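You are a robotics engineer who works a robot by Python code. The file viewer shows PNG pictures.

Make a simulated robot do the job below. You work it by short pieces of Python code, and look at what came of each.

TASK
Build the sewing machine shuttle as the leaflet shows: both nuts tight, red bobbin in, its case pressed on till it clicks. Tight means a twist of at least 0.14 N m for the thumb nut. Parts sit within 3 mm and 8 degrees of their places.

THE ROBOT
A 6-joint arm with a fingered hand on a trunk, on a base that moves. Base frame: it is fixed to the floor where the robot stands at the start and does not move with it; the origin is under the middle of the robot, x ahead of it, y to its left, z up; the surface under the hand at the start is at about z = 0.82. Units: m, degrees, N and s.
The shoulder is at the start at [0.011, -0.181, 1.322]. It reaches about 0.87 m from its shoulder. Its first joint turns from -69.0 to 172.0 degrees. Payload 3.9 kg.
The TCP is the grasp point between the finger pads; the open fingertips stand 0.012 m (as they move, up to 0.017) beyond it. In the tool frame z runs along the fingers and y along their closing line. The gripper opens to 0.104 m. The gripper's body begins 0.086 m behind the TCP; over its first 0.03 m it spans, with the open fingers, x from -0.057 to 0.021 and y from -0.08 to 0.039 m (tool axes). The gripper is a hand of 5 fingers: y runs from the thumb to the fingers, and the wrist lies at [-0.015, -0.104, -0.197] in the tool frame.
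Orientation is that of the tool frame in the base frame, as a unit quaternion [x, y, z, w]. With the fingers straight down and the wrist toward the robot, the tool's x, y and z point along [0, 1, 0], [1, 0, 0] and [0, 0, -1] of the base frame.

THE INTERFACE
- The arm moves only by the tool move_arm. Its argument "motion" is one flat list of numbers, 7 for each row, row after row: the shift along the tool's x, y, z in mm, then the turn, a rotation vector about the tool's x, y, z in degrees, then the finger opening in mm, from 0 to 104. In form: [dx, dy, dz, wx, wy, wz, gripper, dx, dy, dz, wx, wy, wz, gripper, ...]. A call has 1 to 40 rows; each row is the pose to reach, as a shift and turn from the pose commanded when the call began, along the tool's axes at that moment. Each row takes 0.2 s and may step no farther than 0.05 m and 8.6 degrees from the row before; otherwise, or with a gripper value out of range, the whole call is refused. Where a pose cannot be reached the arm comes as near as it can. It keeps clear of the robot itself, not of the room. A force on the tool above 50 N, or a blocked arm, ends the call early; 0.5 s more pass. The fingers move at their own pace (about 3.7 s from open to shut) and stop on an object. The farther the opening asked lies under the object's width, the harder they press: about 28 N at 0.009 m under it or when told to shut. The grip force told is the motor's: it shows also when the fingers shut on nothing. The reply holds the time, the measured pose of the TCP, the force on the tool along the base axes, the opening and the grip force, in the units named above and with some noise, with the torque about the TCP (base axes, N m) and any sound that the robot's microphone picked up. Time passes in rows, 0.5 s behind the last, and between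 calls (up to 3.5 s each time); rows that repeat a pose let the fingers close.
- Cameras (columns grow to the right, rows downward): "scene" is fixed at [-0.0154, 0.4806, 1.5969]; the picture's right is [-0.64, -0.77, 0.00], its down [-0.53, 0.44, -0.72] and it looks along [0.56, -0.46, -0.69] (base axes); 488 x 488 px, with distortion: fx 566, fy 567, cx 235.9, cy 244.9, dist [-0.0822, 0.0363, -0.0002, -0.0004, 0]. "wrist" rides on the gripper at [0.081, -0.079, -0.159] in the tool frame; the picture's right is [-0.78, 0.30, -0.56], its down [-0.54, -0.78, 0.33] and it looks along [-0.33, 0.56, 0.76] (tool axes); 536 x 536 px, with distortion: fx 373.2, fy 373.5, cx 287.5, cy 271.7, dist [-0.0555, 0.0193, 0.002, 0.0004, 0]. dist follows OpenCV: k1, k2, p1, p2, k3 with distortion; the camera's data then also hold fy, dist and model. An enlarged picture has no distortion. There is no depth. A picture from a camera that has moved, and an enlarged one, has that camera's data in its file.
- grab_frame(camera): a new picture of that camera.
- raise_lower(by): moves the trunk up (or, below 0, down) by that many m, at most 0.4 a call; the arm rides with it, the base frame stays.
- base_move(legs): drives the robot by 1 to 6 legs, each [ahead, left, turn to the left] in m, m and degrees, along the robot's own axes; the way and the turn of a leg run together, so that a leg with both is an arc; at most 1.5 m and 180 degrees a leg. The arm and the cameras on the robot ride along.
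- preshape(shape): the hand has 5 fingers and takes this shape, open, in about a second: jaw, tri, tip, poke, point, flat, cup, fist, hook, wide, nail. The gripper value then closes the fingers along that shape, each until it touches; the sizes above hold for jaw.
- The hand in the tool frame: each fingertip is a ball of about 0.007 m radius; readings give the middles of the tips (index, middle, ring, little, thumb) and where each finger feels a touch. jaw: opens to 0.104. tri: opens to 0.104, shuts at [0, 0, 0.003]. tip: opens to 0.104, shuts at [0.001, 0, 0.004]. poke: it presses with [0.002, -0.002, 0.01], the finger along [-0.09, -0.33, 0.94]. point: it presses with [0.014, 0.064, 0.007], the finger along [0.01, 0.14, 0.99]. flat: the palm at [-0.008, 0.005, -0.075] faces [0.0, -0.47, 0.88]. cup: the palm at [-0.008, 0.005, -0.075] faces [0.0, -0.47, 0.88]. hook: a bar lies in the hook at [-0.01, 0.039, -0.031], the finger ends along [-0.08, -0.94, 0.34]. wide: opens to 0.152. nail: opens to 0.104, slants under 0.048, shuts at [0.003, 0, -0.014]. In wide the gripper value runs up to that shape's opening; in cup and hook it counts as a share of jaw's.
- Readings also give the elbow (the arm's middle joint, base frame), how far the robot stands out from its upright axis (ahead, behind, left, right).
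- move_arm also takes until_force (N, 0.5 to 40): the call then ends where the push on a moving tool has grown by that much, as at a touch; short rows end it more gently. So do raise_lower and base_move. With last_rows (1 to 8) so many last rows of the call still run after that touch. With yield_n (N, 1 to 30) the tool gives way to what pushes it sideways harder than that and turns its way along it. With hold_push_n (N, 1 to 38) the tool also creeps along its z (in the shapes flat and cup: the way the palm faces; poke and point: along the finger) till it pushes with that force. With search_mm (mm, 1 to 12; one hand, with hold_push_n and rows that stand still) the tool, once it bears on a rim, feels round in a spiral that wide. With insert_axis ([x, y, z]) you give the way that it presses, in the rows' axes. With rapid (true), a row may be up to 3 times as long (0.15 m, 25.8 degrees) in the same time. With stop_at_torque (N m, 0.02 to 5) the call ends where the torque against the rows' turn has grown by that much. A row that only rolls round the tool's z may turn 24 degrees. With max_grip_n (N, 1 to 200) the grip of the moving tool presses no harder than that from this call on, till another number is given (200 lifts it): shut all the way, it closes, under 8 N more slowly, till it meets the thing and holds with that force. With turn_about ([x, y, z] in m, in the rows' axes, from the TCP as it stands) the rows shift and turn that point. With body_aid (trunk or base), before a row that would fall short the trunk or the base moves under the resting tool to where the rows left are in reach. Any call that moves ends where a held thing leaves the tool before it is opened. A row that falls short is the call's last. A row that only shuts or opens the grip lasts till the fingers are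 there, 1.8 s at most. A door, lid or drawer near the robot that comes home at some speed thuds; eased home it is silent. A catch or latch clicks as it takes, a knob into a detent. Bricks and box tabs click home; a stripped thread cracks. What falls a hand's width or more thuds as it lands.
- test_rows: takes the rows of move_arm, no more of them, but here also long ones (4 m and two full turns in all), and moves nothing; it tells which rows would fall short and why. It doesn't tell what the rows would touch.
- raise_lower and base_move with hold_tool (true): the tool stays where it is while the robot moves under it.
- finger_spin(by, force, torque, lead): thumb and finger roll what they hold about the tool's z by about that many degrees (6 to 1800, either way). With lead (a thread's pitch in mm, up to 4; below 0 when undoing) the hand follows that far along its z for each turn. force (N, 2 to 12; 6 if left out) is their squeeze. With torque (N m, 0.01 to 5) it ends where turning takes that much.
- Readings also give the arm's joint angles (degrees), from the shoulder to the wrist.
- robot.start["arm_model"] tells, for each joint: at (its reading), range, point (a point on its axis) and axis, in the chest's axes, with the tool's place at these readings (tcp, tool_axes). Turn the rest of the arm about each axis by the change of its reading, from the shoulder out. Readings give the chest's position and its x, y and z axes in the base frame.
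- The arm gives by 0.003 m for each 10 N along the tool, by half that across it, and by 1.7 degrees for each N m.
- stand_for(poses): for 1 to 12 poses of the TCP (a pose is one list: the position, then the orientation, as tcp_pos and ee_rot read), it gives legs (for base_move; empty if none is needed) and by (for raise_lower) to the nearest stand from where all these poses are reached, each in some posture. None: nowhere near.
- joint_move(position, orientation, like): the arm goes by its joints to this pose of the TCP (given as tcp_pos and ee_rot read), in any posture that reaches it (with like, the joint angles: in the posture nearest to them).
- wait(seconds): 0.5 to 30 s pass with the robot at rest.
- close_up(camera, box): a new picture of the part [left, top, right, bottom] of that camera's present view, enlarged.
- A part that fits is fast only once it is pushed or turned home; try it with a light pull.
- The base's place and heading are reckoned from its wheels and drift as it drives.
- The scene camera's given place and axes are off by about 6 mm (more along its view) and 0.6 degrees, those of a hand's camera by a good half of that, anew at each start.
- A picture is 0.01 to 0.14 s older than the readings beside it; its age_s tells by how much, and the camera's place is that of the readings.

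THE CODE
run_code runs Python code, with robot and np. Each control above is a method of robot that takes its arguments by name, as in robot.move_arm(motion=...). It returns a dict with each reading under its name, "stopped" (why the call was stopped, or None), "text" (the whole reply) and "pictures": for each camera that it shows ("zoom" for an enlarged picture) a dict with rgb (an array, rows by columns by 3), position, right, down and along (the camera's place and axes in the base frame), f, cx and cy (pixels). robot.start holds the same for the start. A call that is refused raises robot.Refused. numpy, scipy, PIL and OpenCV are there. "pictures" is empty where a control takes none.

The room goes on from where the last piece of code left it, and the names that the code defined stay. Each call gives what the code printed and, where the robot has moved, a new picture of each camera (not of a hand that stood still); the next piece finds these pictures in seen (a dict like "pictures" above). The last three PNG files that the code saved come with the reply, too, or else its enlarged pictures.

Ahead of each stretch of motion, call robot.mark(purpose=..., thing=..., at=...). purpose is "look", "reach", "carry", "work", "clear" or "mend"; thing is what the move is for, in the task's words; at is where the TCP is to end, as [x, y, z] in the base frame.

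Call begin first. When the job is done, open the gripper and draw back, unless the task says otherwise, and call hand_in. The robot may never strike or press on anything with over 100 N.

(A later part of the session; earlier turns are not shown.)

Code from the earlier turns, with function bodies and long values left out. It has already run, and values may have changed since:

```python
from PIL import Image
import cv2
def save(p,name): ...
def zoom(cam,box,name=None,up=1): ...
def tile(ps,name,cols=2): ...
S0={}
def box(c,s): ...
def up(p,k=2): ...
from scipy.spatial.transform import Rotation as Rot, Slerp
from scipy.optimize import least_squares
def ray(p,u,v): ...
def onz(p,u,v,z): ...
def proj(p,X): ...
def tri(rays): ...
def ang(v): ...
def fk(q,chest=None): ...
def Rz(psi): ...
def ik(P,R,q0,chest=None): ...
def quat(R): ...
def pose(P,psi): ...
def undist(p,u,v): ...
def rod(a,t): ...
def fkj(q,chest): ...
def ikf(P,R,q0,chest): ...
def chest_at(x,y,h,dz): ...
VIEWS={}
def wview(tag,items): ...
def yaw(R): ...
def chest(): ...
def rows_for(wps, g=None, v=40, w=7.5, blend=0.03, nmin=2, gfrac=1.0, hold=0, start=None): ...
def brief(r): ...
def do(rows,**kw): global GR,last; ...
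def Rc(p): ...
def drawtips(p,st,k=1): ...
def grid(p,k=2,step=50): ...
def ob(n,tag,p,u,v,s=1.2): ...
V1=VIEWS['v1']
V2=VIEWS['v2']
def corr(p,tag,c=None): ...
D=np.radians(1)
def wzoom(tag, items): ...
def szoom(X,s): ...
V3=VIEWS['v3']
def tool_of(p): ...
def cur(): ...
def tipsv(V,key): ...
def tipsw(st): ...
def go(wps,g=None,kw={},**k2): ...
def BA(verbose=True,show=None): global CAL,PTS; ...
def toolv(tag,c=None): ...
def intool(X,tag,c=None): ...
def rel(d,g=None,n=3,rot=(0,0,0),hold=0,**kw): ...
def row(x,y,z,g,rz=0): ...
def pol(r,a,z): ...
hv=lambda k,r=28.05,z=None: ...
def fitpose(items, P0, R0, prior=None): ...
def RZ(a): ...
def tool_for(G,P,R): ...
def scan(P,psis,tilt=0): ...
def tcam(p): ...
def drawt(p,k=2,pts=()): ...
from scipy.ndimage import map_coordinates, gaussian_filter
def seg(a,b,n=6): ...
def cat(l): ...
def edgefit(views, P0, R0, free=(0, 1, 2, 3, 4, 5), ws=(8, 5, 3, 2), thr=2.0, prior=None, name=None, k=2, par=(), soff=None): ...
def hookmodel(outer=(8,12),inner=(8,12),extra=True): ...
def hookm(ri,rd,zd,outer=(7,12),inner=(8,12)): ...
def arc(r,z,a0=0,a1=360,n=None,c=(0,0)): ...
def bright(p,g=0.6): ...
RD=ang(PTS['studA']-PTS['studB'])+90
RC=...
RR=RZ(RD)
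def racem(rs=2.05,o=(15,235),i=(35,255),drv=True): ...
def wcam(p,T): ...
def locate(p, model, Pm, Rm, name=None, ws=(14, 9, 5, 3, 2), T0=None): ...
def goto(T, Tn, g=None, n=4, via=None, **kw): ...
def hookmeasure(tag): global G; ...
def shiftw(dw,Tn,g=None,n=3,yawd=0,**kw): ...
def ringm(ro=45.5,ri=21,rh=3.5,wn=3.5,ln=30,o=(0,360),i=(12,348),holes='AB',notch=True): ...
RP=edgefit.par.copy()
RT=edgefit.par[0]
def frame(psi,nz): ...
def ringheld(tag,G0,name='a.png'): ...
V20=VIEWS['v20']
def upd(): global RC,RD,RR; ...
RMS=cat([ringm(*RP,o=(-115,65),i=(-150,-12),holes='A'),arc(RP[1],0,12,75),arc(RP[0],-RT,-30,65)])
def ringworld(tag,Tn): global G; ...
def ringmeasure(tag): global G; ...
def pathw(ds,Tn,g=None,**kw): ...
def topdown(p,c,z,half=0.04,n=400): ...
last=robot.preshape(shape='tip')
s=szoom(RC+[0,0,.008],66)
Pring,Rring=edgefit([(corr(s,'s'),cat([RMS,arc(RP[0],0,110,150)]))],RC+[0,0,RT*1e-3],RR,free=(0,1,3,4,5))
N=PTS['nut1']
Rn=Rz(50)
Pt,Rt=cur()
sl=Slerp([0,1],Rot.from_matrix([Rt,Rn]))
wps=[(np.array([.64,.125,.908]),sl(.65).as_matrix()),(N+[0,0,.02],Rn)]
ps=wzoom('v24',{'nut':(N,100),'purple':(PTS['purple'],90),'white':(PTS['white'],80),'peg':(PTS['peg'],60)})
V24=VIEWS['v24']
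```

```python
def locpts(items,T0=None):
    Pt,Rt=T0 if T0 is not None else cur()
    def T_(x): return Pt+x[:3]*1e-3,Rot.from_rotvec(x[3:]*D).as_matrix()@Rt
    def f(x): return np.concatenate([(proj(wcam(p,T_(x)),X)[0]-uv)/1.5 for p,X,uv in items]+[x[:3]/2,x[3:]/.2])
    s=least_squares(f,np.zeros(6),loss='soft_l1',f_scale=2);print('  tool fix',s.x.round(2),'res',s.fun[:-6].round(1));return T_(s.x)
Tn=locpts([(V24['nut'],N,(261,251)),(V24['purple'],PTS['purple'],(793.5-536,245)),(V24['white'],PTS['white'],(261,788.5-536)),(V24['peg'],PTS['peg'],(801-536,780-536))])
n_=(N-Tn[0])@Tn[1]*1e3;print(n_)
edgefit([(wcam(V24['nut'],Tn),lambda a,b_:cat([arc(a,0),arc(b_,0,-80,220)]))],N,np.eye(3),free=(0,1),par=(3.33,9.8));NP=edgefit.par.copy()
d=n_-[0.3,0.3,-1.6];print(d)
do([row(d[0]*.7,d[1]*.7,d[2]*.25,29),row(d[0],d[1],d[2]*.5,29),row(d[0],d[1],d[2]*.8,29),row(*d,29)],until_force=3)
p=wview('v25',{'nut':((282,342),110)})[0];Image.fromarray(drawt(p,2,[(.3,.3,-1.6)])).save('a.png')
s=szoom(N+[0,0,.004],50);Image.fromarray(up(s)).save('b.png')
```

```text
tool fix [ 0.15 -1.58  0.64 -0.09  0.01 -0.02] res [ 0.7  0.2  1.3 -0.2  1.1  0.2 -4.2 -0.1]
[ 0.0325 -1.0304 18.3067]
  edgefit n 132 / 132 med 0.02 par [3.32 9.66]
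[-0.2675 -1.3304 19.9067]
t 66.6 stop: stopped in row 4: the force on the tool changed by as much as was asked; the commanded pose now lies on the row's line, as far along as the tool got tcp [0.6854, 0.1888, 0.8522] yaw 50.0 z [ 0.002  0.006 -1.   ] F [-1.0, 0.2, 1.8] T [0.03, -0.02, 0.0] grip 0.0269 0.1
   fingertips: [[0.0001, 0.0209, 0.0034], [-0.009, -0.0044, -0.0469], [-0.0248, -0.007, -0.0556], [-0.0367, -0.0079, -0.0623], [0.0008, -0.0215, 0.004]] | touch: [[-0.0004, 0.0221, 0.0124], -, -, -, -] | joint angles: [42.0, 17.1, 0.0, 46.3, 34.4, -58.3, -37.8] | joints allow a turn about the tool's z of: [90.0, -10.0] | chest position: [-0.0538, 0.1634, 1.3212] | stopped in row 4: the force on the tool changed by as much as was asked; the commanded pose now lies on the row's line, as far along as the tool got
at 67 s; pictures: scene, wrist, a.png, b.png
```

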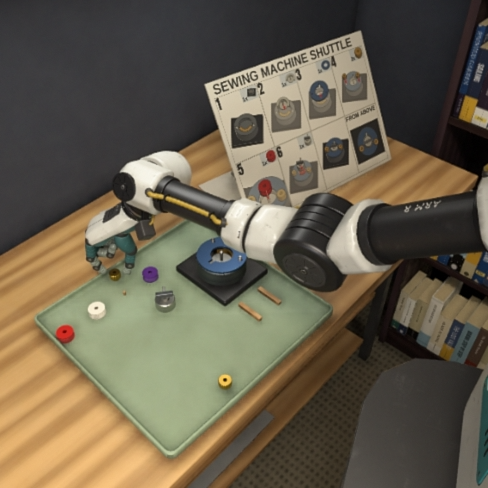

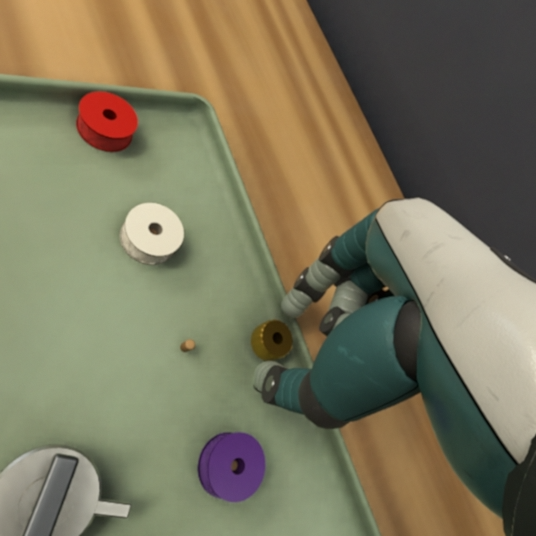

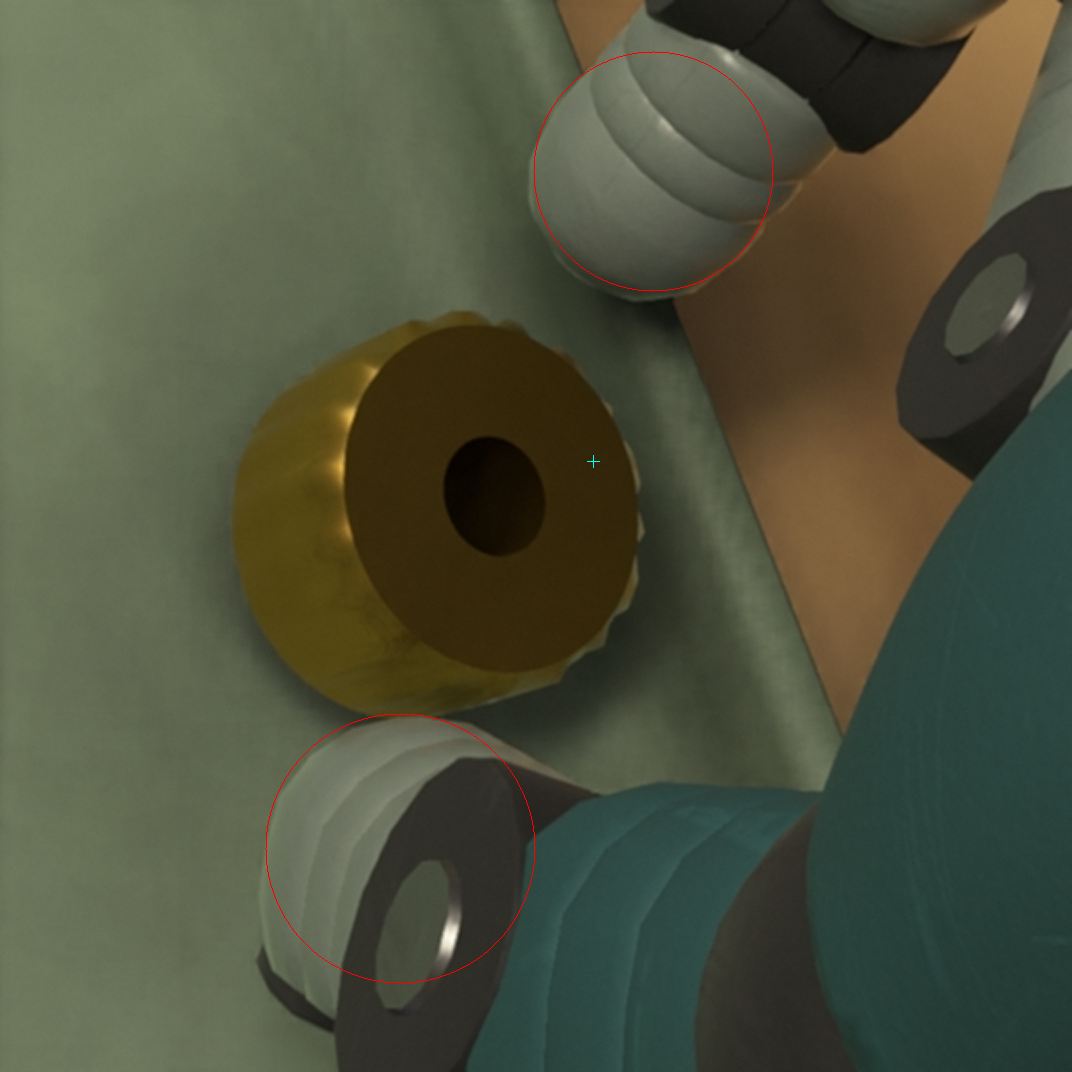

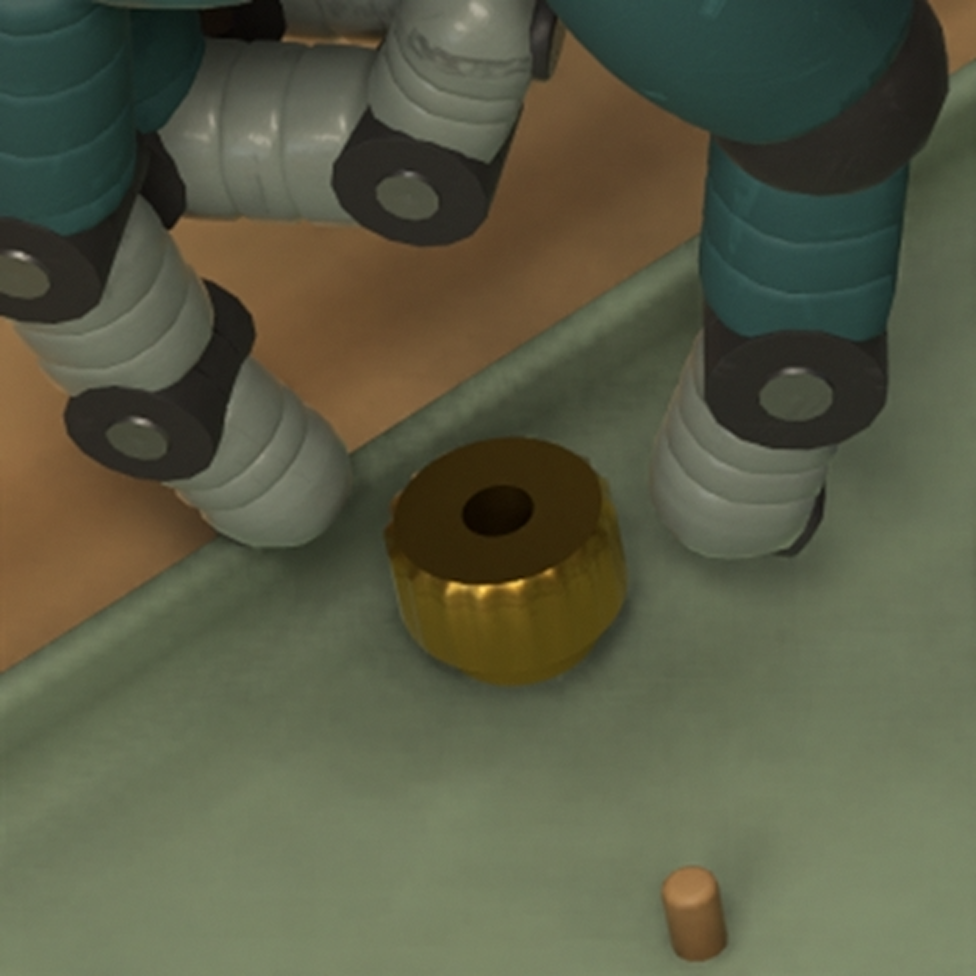

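```python
def rimfit(obs,c,a0):
    def f(x):
        a=x[0]*D;n=np.array([np.cos(a),np.sin(a),0]);t=np.array([-n[1],n[0],0]);C=np.array([c[0],c[1],x[2]*1e-3])+n*x[1]*1e-3;r=[]
        for p_,uv in obs:
            o,d=ray(p_,*uv);m=np.cross(t,d);m/=np.linalg.norm(m);m*=np.sign(m@n);r.append((o-C)@m*1e3-2.0)
        return r
    s=least_squares(f,[a0,17,835]);print(s.x,np.round(s.fun,2))
rimfit([(corr(S0['red'],'s'),(0,262)),(corr(S0['red'],'s'),(222,487)),(corr(V3['red'],'v3'),(0,98)),(corr(V3['red'],'v3'),(535,119)),(corr(V2['red'],'v2'),(0,121)),(corr(V2['red'],'v2'),(535,81)),(corr(V1['red'],'v1'),(0,426)),(corr(V1['red'],'v1'),(350,85))],PTS['red'],96)
rimfit([(corr(S0['nut1'],'s'),(0,275)),(corr(S0['nut1'],'s'),(922-488,0)),(wcam(V24['nut'],Tn),(304,0)),(wcam(V24['nut'],Tn),(450,376)),(corr(V20['nut1'],'v20'),(657-536,0)),(corr(V20['nut1'],'v20'),(535,199))],N,6)
def scan2(P,psis,dz):
    ch=(chest()[0]+[0,0,dz],chest()[1]);out=[]
    for ps_ in psis:
        q=[20,10,0,85,0,-70,0]
        for a in np.linspace(30,ps_,6): q,m=ikf(np.array(P),Rz(a),q,ch)
        out.append((ps_,round(m)))
    return out
for dz in(-.04,-.05,-.06,-.08):
    print(dz,'nut1',scan2([.6845,.19,.84],[75,80,85,90,96],dz),'nut2',scan2([.378,.176,.86],[30,60,80,96],dz),'red',scan2([.62,.324,.86],[-10,6,20],dz),'case',scan2([.572,.156,.88],[-30],dz),'race',scan2([.573,.029,.92],[10,97],dz),'B',scan2([.54,.012,.91],[60,80],dz))
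```

```text
[ 96.6396  21.1759 833.6512] [ 1.38  1.27  0.21  0.02  0.02 -0.01 -1.76 -1.05]
[  6.8014  18.5022 836.7777] [ 0.02  0.06 -0.03  0.01  0.08 -0.14]
-0.04 nut1 [(75, -99), (80, -99), (85, -99), (90, -99), (96, -99)] nut2 [(30, 15), (60, 14), (80, 17), (96, 21)] red [(-10, 14), (6, 16), (20, 18)] case [(-30, 24)] race [(10, 33), (97, 22)] B [(60, 37), (80, 46)]
-0.05 nut1 [(75, -99), (80, -99), (85, -99), (90, -99), (96, -99)] nut2 [(30, 14), (60, 13), (80, 16), (96, 20)] red [(-10, 13), (6, 16), (20, 18)] case [(-30, 24)] race [(10, 32), (97, 21)] B [(60, 36), (80, 45)]
-0.06 nut1 [(75, 3), (80, -99), (85, -99), (90, -99), (96, -99)] nut2 [(30, 12), (60, 11), (80, 14), (96, 19)] red [(-10, 13), (6, 15), (20, 18)] case [(-30, 24)] race [(10, 31), (97, 21)] B [(60, 35), (80, -29)]
-0.08 nut1 [(75, 16), (80, -99), (85, -99), (90, -99), (96, -99)] nut2 [(30, 10), (60, 9), (80, 12), (96, 16)] red [(-10, 13), (6, 15), (20, 18)] case [(-30, 22)] race [(10, 29), (97, 20)] B [(60, -99), (80, -20)]
at 67 s; pictures: none, as the robot has not moved
```

```python
print(scan2([.6845,.19,.84],[75,80,85,90,96],-.11),scan2([.6845,.19,.86],[50,65],-.11))
print(robot.stand_for(poses=[pose([.6845,.19,.84],82)])['text'])
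do([row(0,0,-4,29),row(0,0,-10,29)])
last=robot.raise_lower(by=-0.11,hold_tool=True);brief(last);print(cur()[0],last['chest axes'],last['elbow'])
```

```text
[(75, 24), (80, 16), (85, -99), (90, -99), (96, -99)] [(50, 39), (65, 35)]
legs: [[0.15, 0.0, 0.0]]
by: -0.1
t 67.7 stop: None tcp [0.6844, 0.1881, 0.8611] yaw 50.0 z [ 0.001  0.004 -1.   ] F [0.1, -0.5, 0.0] T [0.0, -0.03, -0.02] grip 0.0286 0.1
   fingertips: [[-0.0007, 0.0221, 0.0038], [-0.009, -0.0044, -0.0469], [-0.0248, -0.007, -0.0556], [-0.0367, -0.0079, -0.0623], [0.0008, -0.0215, 0.004]] | joint angles: [41.2, 17.5, 0.0, 49.6, 34.0, -60.4, -36.1] | joints allow a turn about the tool's z of: [100.0, -10.0] | chest position: [-0.0536, 0.1633, 1.3212]
t 70.0 stop: None tcp [0.6835, 0.1865, 0.8632] yaw 50.0 z [ 0.001  0.004 -1.   ] F [0.1, 0.4, 0.3] T [0.03, 0.0, 0.02] grip 0.0286 0.0
   fingertips: [[-0.0007, 0.0221, 0.0038], [-0.009, -0.0044, -0.0469], [-0.0248, -0.007, -0.0556], [-0.0367, -0.0079, -0.0623], [0.0008, -0.0215, 0.004]] | joint angles: [41.5, 21.5, 0.0, 74.1, 33.7, -79.3, -24.2] | chest position: [-0.0417, 0.171, 1.2089]
[0.6855 0.1877 0.8631] [[0.8611, 0.5051, -0.0574], [-0.5058, 0.8626, 0.003], [0.0511, 0.0265, 0.9983]] [0.3288, 0.0434, 0.9857]
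at 70 s; pictures: scene, wrist
```

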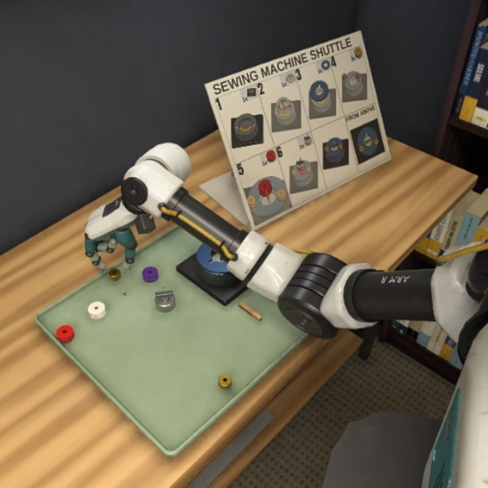

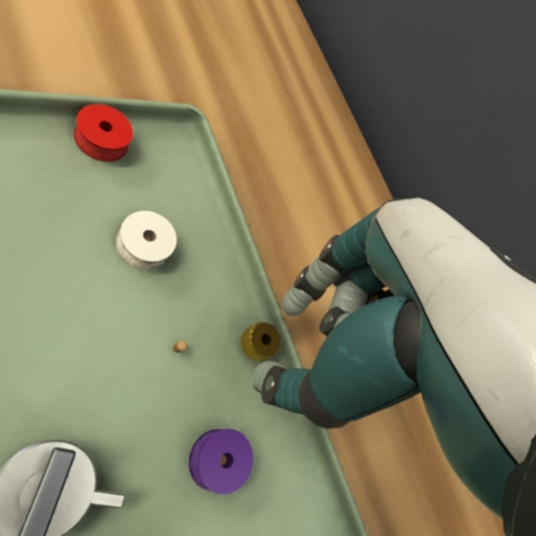

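```python
print(scan2([.6845,.19,.84],[80,85,90,96],0))
wps=[(N+[0,0,.0155],84)]
rows,mm=rows_for([(N+[0,0,.0155],84),(N+[0,0,-.003],84)]);tr=robot.test_rows(motion=[float(x) for r_ in rows for x in r_])['text'];print(mm,tr)
assert tr.startswith('every row')
go(wps,g=29)
LM={'purple':[(3.53,0,360),(14.5,0,360)],'white':[(3.53,0,360),(14.5,0,360)],'red':[(3.53,0,360),(14.5,0,360)],'nut1':[(3.32,0,360),(9.66,0,360)],'nut2':[(3.32,0,360),(9.66,0,360)]}
def findc(p,X,T,rads,name=None,w0=24):
    # centre of a level disc with a hole in a picture: coarse search then edge fit
    q=wcam(p,T) if T is not None else p;m=cat([arc(r_,0,a,b_,n=40) for r_,a,b_ in rads])
    im=gaussian_filter(np.sqrt(np.asarray(p['rgb'],float)*255),(1.2,1.2,0))
    uv=proj(q,X+m[0]);t=proj(q,X+m[0]+m[1]*1e-4)-uv;t/=np.linalg.norm(t,axis=1)[:,None]
    gy,gx=np.gradient(im,axis=(0,1));w=int(w0*q['f']/1500);best=(-1,)
    for du in range(-w,w+1,2):
        for dv in range(-w,w+1,2):
            u=np.clip(np.round(uv[:,0]+du).astype(int),0,im.shape[1]-1);v=np.clip(np.round(uv[:,1]+dv).astype(int),0,im.shape[0]-1)
            sc=np.minimum(np.linalg.norm(gx[v,u]*t[:,1:2]-gy[v,u]*t[:,0:1],axis=1),6).sum()
            if sc>best[0]: best=(sc,du,dv)
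    X0=onz(q,*(proj(q,X)[0]+best[1:]),X[2])
    P,_=edgefit([(q,lambda k:cat([arc(r_*k,0,a,b_,n=40) for r_,a,b_ in rads]))],X0,np.eye(3),free=(0,1),par=(1.,),ws=(6,4,2),name=name,k=1)
    return proj(q,P)[0]
def loclm(tag,names,sizes=None):
    ps=wzoom(tag,{n:(PTS[n],100) for n in names});T=cur()
    items=[(p,PTS[n],findc(p,PTS[n],T,LM[n])) for n,p in zip(names,ps)]
    ims=[]
    for p,_,uv in items:
        im=drawt(p,1);cv2.drawMarker(im,(int(uv[0]),int(uv[1])),(0,255,255),cv2.MARKER_CROSS,16,1);ims.append(im)
    tile(ims,'a.png');return locpts(items)
Tn=loclm('v26',['nut1','white','purple']);n_=(N-Tn[0])@Tn[1]*1e3;print(n_)
```

```text
[(80, 28), (85, 21), (90, 11), (96, -99)]
22.812737873912766 every row is in reach
fingertips at the last pose, as now bent (base frame): [[0.685, 0.212, 0.835], [0.692, 0.185, 0.886], [0.707, 0.18, 0.894], [0.719, 0.178, 0.901], [0.681, 0.168, 0.836]]
rows 7 margin 26.7
t 71.8 stop: None tcp [0.6841, 0.1911, 0.8578] yaw 83.8 z [-0.004  0.002 -1.   ] F [1.2, -0.4, -0.9] T [-0.04, 0.01, -0.03] grip 0.0286 0.2
   fingertips: [[-0.0007, 0.0221, 0.0038], [-0.009, -0.0044, -0.0469], [-0.0248, -0.007, -0.0556], [-0.0367, -0.0079, -0.0623], [0.0008, -0.0215, 0.004]] | joint angles: [56.3, 22.5, 0.0, 48.6, 47.7, -88.5, -64.9] | joints allow a turn about the tool's z of: [160.0, -10.0] | chest position: [-0.0414, 0.171, 1.209]
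   cam-tcp [0.6839 0.1916 0.8553] err mm [-0.7  1.6 -2.4] yaw 84.02 z [-0.0039  0.0018 -1.    ]
cam in tool [ 0.081 -0.079 -0.159]
  edgefit n 78 / 80 med 0.0 par [1.]
  edgefit n 80 / 80 med 0.24 par [1.]
  edgefit n 80 / 80 med 0.04 par [1.]
  tool fix [-0.07 -0.63 -0.11 -0.   -0.02 -0.03] res [ 0.1 -0.1  0.   0.1 -0.1 -0. ]
[-0.8772 -0.9337 12.9511]
at 72 s; pictures: scene, wrist, a.png
```

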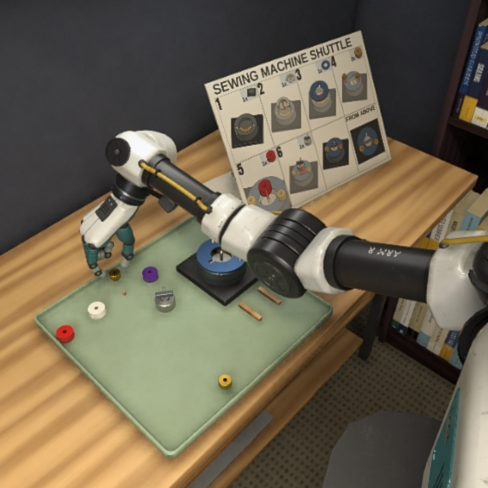

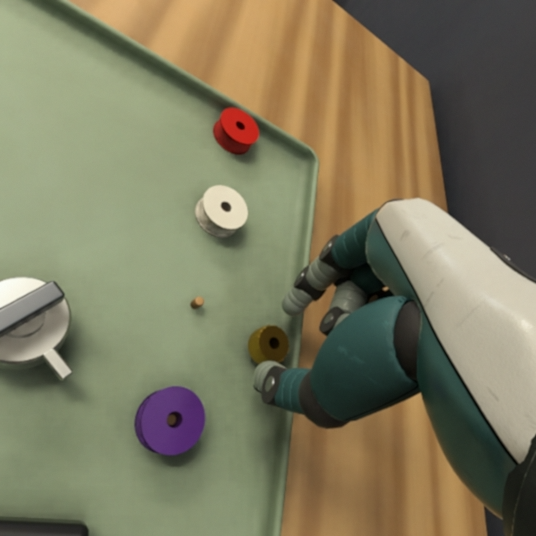

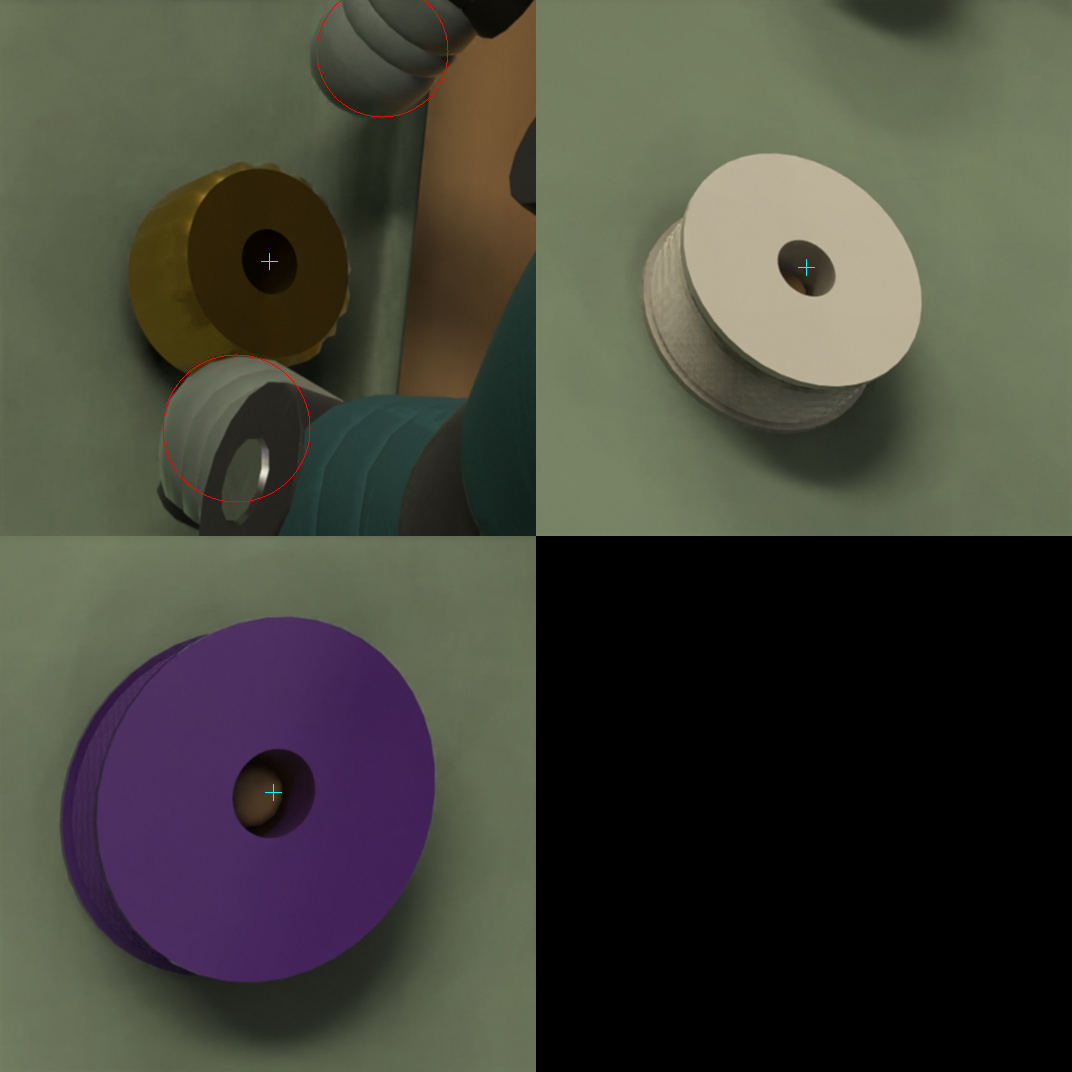

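```python
d=n_-[0.3,0,-1.3];print(d)
do([row(d[0]*.8,d[1]*.8,d[2]*.3,29),row(d[0],d[1],d[2]*.7,29),row(*d,29)],until_force=3)
Tn=loclm('v27',['nut1','white','purple']);n_=(N-Tn[0])@Tn[1]*1e3;print(n_)
```

```text
[-1.1772 -0.9337 14.2511]
t 72.8 stop: None tcp [0.6847, 0.1878, 0.8423] yaw 83.8 z [-0.006  0.    -1.   ] F [-0.6, 0.2, 0.6] T [-0.01, 0.0, -0.04] grip 0.0286 0.0
   fingertips: [[-0.0007, 0.0221, 0.0038], [-0.009, -0.0044, -0.0469], [-0.0248, -0.007, -0.0556], [-0.0367, -0.0079, -0.0623], [0.0008, -0.0215, 0.004]] | joint angles: [56.6, 22.3, 0.0, 45.5, 47.6, -86.5, -66.9] | joints allow a turn about the tool's z of: [150.0, 0.0] | chest position: [-0.0413, 0.171, 1.209]
cam in tool [ 0.081 -0.079 -0.159]
  edgefit n 78 / 80 med 0.03 par [1.]
  edgefit n 80 / 80 med 0.24 par [1.01]
  edgefit n 80 / 80 med 0.23 par [1.]
  tool fix [-0.21  0.08 -0.56 -0.01 -0.03 -0.04] res [ 0.2 -0.  -0.1  0.1 -0.2 -0.1]
[ 0.208   1.1743 -1.6161]
at 73 s; pictures: scene, wrist, a.png
```

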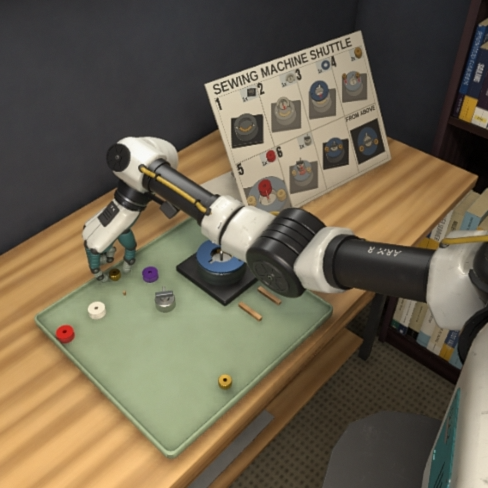

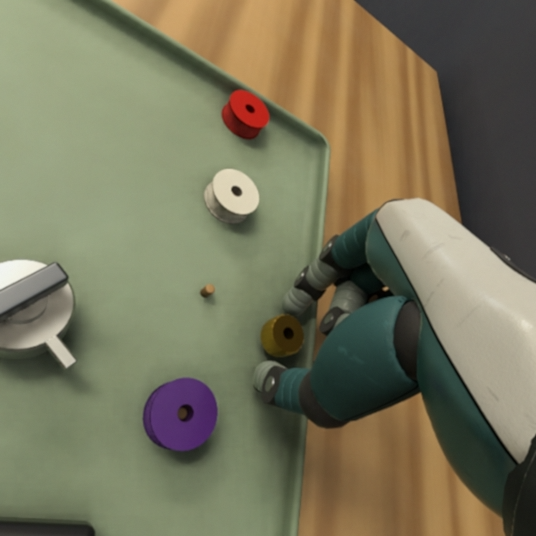

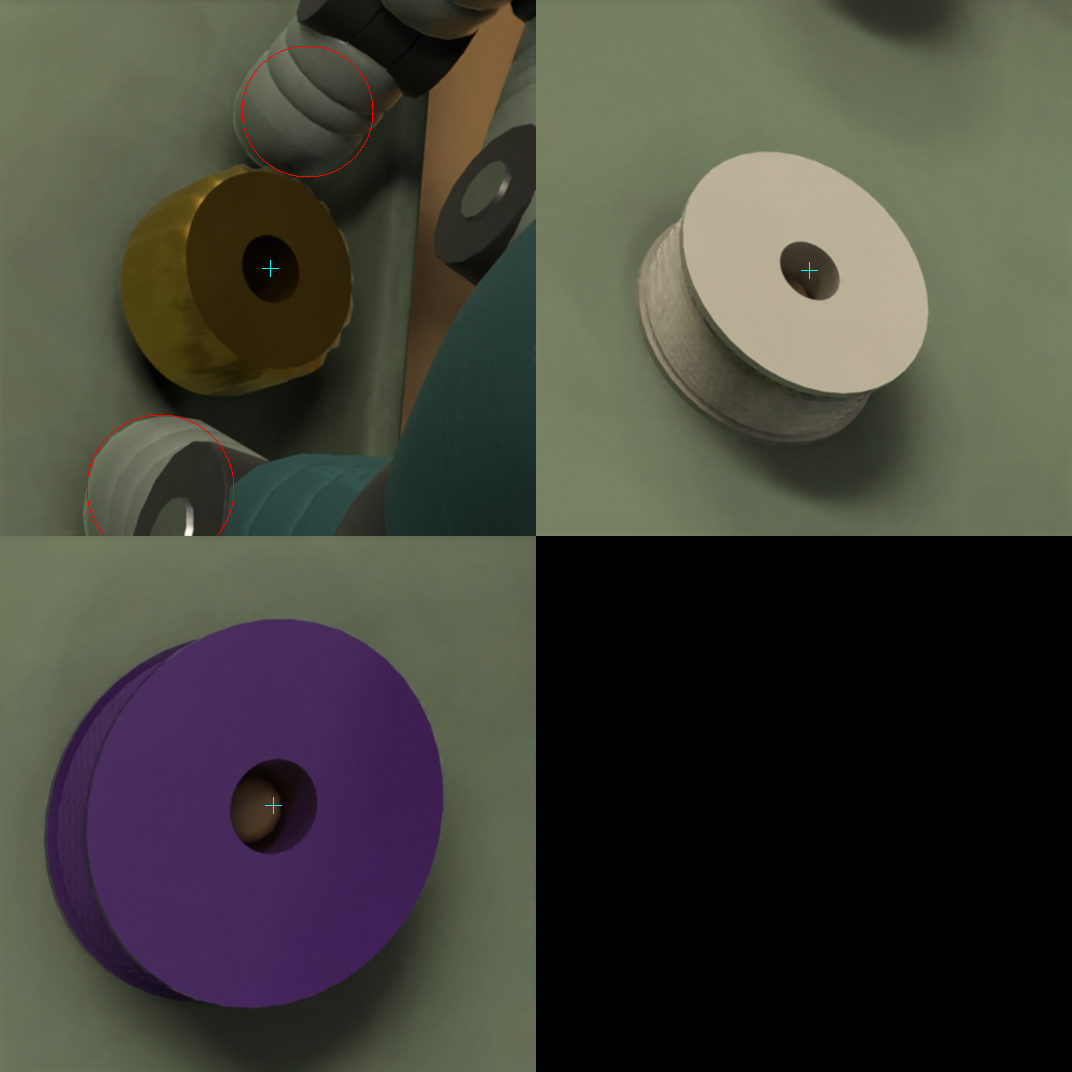

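```python
do([row(0,0.6,0,0),row(0,0.6,0,0),row(0,0.6,0,0)],max_grip_n=6)
NM=cat([arc(3.32,0,n=60),arc(9.66,0,n=100)]);RD_=np.diag([1.,-1,-1])
def discheld(tag,G0,model,name='a.png',c=(284,338),s=100,rads=None):
    p=wview(tag,{'held':(c,s)})[0];q=tcam(p)
    uv=findc(q,G0[0],None,rads or LM['nut1']);P0=onz(q,*uv,G0[0][2])
    P,R=edgefit([(q,model)],P0,G0[1],free=(0,1,2,3,4),ws=(10,6,4,2,2),name=name)
    print('held in tool',(P*1e3).round(2),R[:,2],'tilt %.1f'%np.degrees(np.arccos(-R[2,2])));return P,R
G=discheld('v28',(n_*1e-3,RD_),NM)
print(edgefit([(tcam(VIEWS['v27']['nut1']),NM)],n_*1e-3,RD_,free=(0,1,2,3,4)))
```

```text
t 74.5 stop: None tcp [0.6855, 0.1895, 0.8432] yaw 83.8 z [-0.004  0.    -1.   ] F [0.1, 0.5, 0.9] T [0.0, 0.0, -0.02] grip 0.0153 6.6
   mean force: [-0.02, -0.27, 0.2] | fingertips: [[-0.0003, 0.0162, 0.0043], [-0.0081, -0.0041, -0.0548], [-0.0256, -0.0072, -0.0629], [-0.0358, -0.007, -0.068], [-0.001, -0.0149, 0.0034]] | touch: [[-0.0001, 0.0121, 0.0039], -, -, -, [-0.0013, -0.009, 0.0026]] | joint angles: [56.5, 22.2, 0.0, 45.8, 47.5, -86.5, -66.7] | joints allow a turn about the tool's z of: [150.0, 0.0] | chest position: [-0.0414, 0.171, 1.209]
  edgefit n 80 / 80 med 0.26 par [1.]
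  edgefit n 159 / 160 med 0.03 par []
held in tool [ 0.26  0.83 -1.73] [ 0.0081  0.0234 -0.9997] tilt 1.4
  edgefit n 157 / 160 med 0.04 par []
(array([ 0.0005,  0.0009, -0.0021]), array([[ 1.    ,  0.    , -0.001 ],
       [-0.    , -1.    , -0.0028],
       [-0.001 ,  0.0028, -1.    ]]))
at 75 s; pictures: scene, wrist, a.png
```

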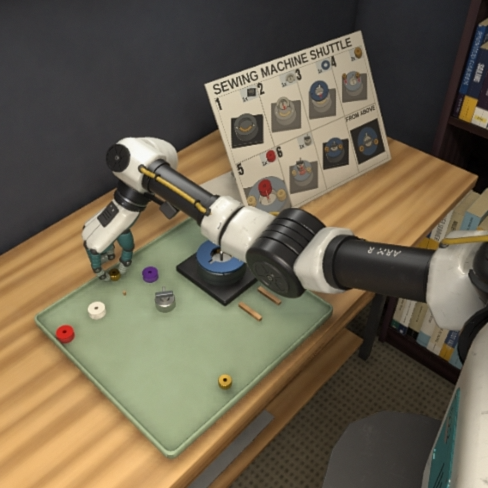

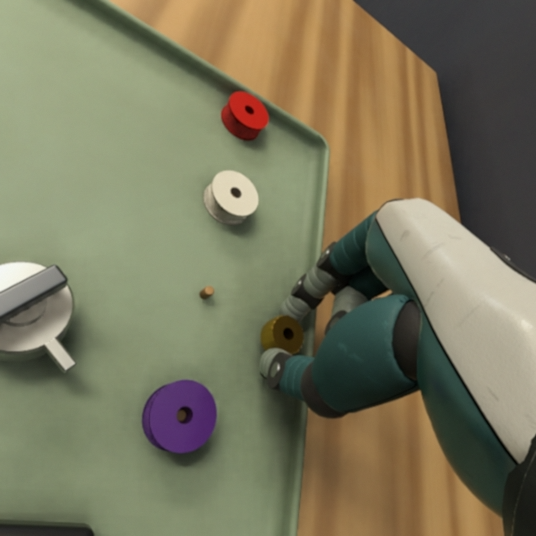

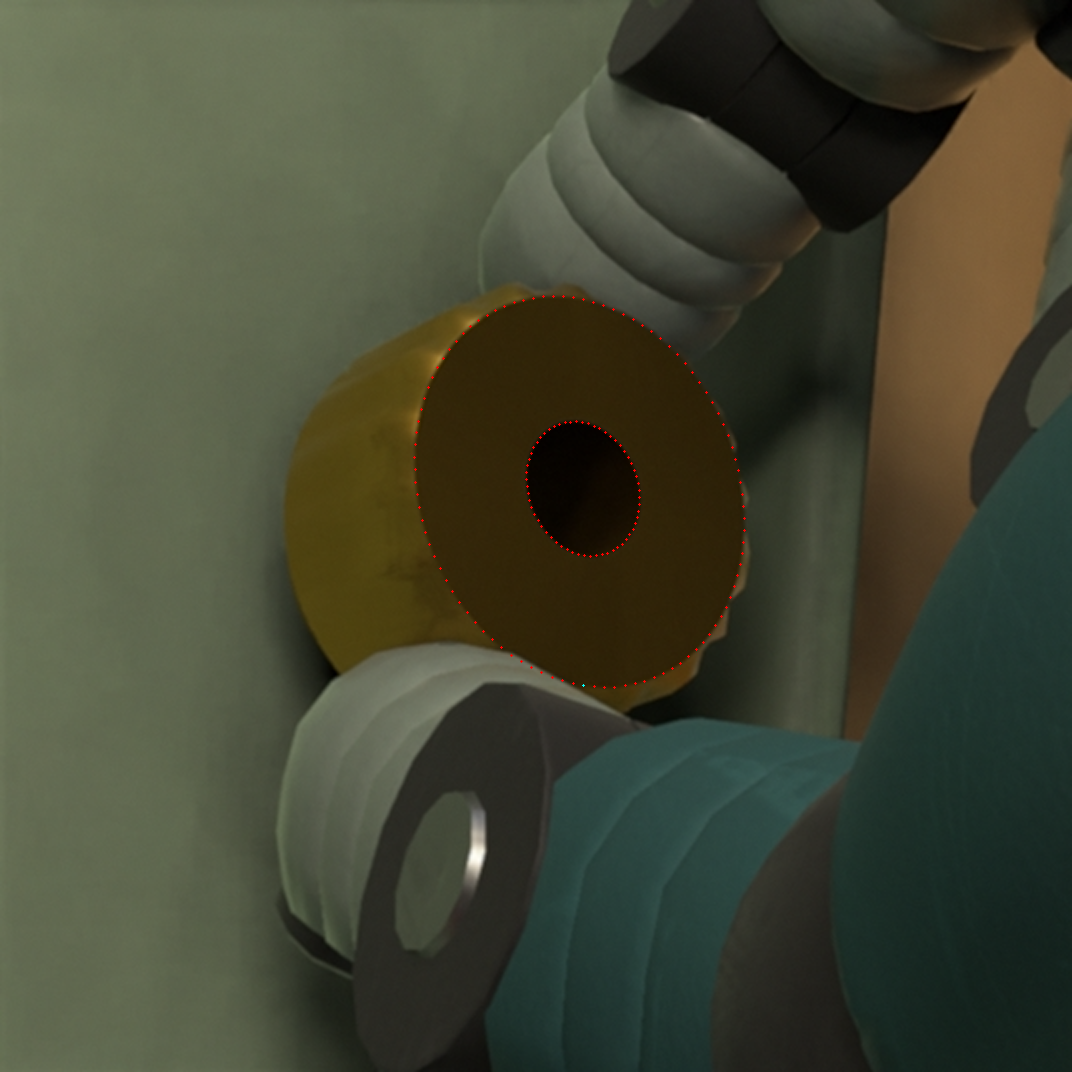

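```python
A=PTS['studA'];NH=.0152
robot.mark(purpose='carry',thing='thumb nut',at=[float(A[0]),float(A[1]),0.895])
last=robot.raise_lower(by=0.075);brief(last);print(cur()[0])
assert last['stopped'] is None and last['grip_width']>0.012
G=discheld('v29',G,NM)
Rt=Rz(70);Pg=A+[0,0,NH+.006]-Rt@G[0]
go([(Pg+[.003,.008,.012],71),(Pg,70)],v=28,blend=0.015)
G=discheld('v30',G,NM)
p=wview('v30',{'race':((215,345),250)})[0];Image.fromarray(up(p)).save('b.png')
s=szoom(A+[0,0,.008],50);VIEWS['v30']['s']=s;Image.fromarray(up(s)).save('c.png')
```

```text
t 76.0 stop: None tcp [0.6851, 0.1892, 0.917] yaw 83.9 z [-0.002  0.002 -1.   ] F [0.4, -0.4, 0.3] T [-0.02, -0.01, 0.0] grip 0.0154 6.5
   fingertips: [[-0.0003, 0.0162, 0.0043], [-0.0077, -0.0023, -0.0584], [-0.0246, -0.0049, -0.0645], [-0.037, -0.0049, -0.071], [-0.001, -0.0149, 0.0034]] | touch: [[-0.0004, 0.0122, 0.0042], -, -, -, [-0.0014, -0.0088, 0.0035]] | joint angles: [60.1, 21.0, 0.0, 33.9, 45.6, -82.6, -71.7] | chest position: [-0.0507, 0.1648, 1.2871]
[0.6847 0.1905 0.9142]
  edgefit n 79 / 80 med 0.27 par [1.]
  edgefit n 158 / 160 med 0.23 par []
held in tool [ 0.43  0.72 -1.9 ] [ 0.012   0.025  -0.9996] tilt 1.6
rows 9 margin 17.6
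t 78.2 stop: None tcp [0.6079, 0.0208, 0.9056] yaw 70.0 z [ 0.002 -0.002 -1.   ] F [-1.4, 0.6, -0.4] T [0.03, 0.02, 0.01] grip 0.0154 6.0
   fingertips: [[-0.0003, 0.0162, 0.0043], [-0.0077, -0.0023, -0.0584], [-0.0249, -0.004, -0.0659], [-0.037, -0.0049, -0.071], [-0.0005, -0.0151, 0.0034]] | touch: [[0.0005, 0.0099, 0.0036], -, -, -, [-0.0002, -0.0096, 0.0029]] | joint angles: [16.6, 49.5, 0.0, 84.2, 73.7, -74.9, -44.8] | joints allow a turn about the tool's z of: [170.0, -50.0] | chest position: [-0.0523, 0.1631, 1.2863]
   cam-tcp [0.6078 0.0222 0.9026] err mm [-1.   2.2  0.9] yaw 69.91 z [ 0.0048 -0.002  -1.    ]
  edgefit n 78 / 80 med 0.24 par [1.]
  edgefit n 159 / 160 med 0.03 par []
held in tool [ 0.83  0.63 -1.72] [ 0.0053  0.0204 -0.9998] tilt 1.2
at 78 s; pictures: scene, wrist, a.png, b.png, c.png
```

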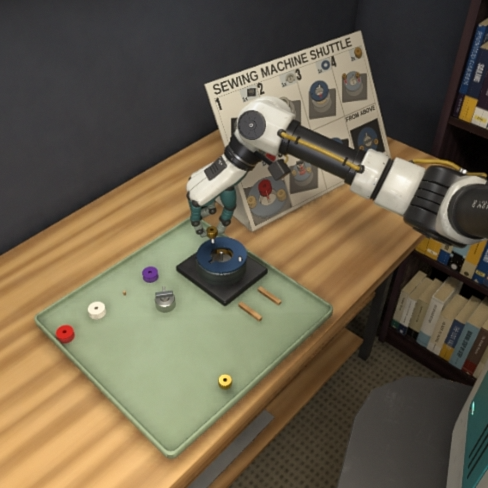

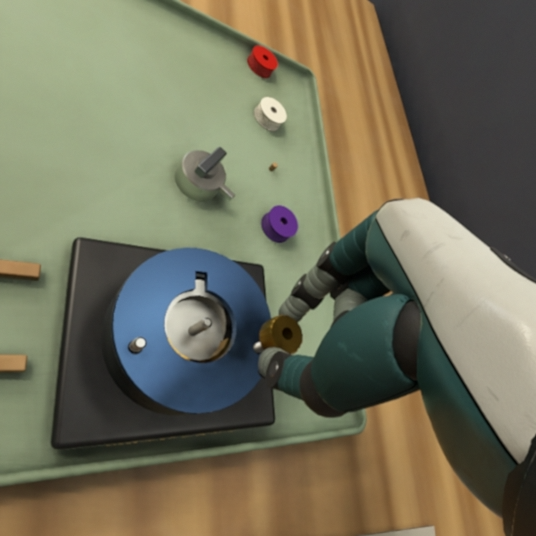

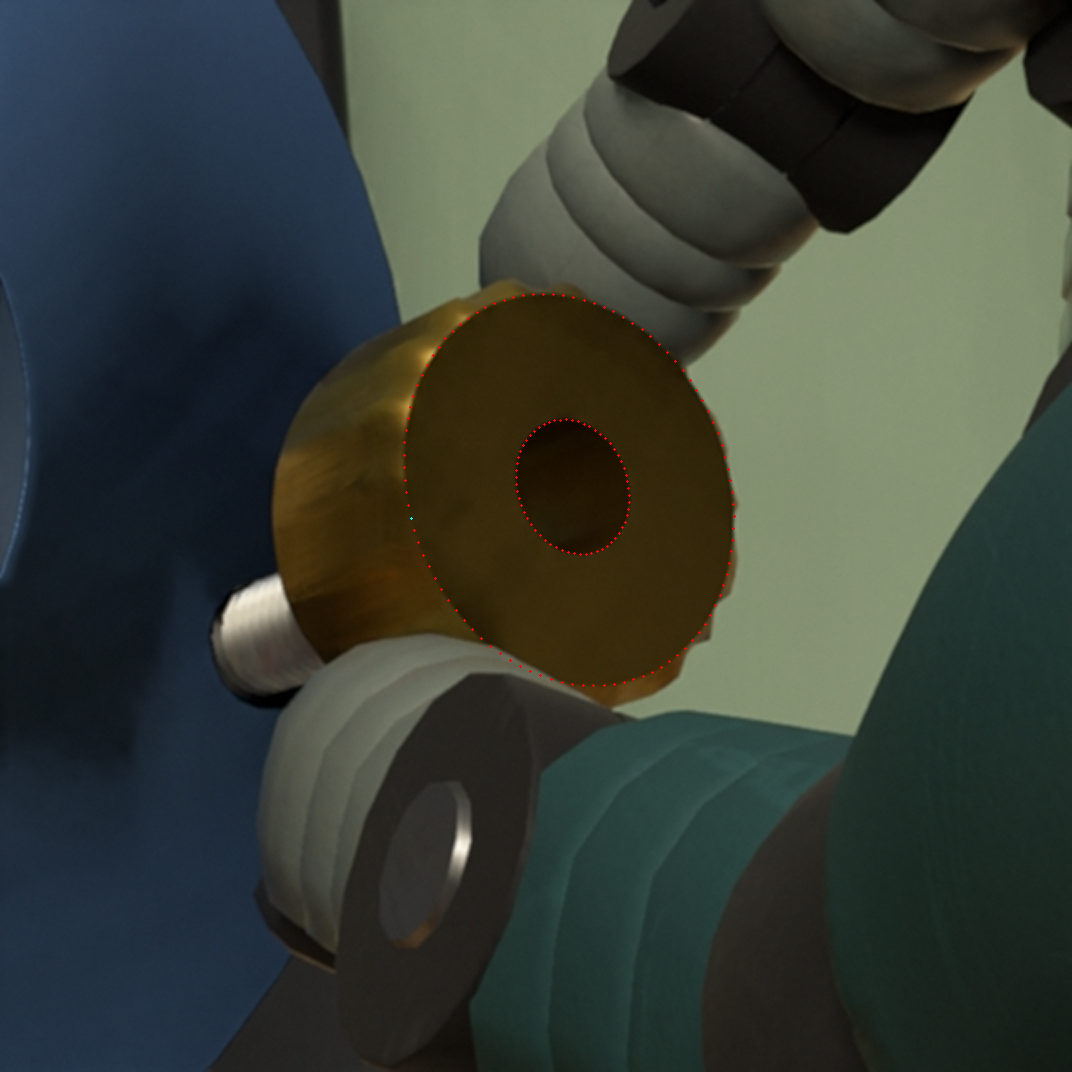

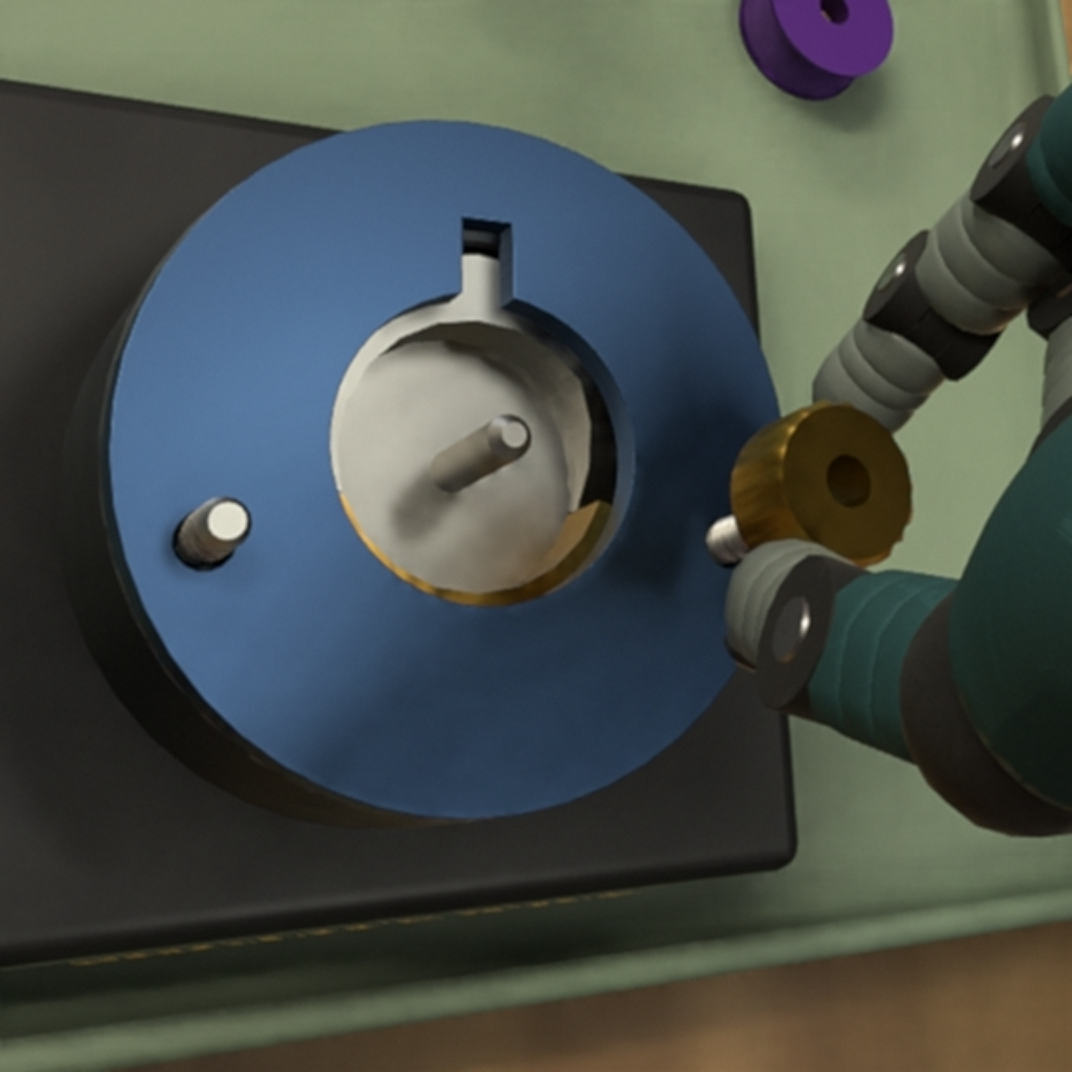

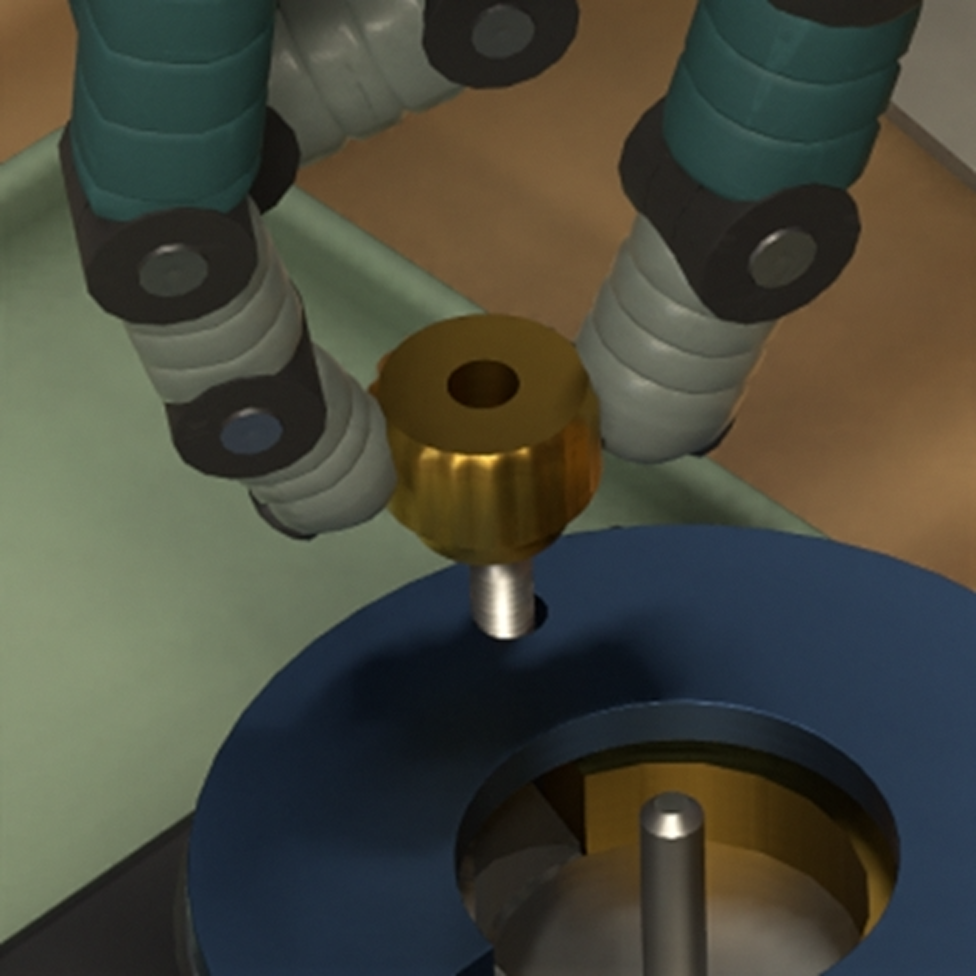

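```python
def inring(X): return (X-Pring)@Rring*1e3
def asm(o=(-80,240),i=(12,348),stud='studB',pin=True,notch=True):
    l=[ringm(*RP,o=o,i=i,holes='',notch=notch)]
    if stud: c=inring(PTS[stud]);l.append(arc(2.01,c[2],n=30,c=c[:2]))
    if pin: c=inring(PTS['pin']);l.append(arc(1.55,c[2],n=20,c=c[:2]))
    return cat(l)
def heldmeasure(tag,target,model,H_,am,c=(215,345),rads=None,fresh=True,hs=100):
    global G
    if fresh:
        G=discheld(tag,G,model,name=None,rads=rads,s=hs);wview(tag,{'race':(c,250)});VIEWS[tag]['s']=szoom(target+[0,0,.008],50)
    V=VIEWS[tag];Tn=locate(V['race'],am,Pring,Rring,name='a.png')
    P0=Tn[0]+Tn[1]@G[0]
    P,R=edgefit([(wcam(V['held'],Tn),model),(corr(V['s'],'s'),model)],P0,Tn[1]@G[1],free=(0,1,2,3,4),name='b.png',k=1)
    print('wrist only',((P0-target)*1e3).round(2),'both: top',((P-target)*1e3).round(2),'axis',R[:,2],'bottom',((P-R[:,2]*H_-target)*1e3).round(2))
    return Tn,P,R
Tn,P,R=heldmeasure('v30',A,NM,NH,asm(),fresh=False)
```

```text
edgefit n 201 / 199 med 0.25 par []
  tool fix [ 0.38 -0.8   0.85] [-0.43  0.26 -0.19]
  edgefit n 317 / 320 med 0.22 par []
wrist only [-1.03  1.49 22.76] both: top [-0.79  1.6  22.37] axis [-0.0005  0.0262  0.9997] bottom [-0.78  1.2   7.18]
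at 78 s; pictures: a.png, b.png
```

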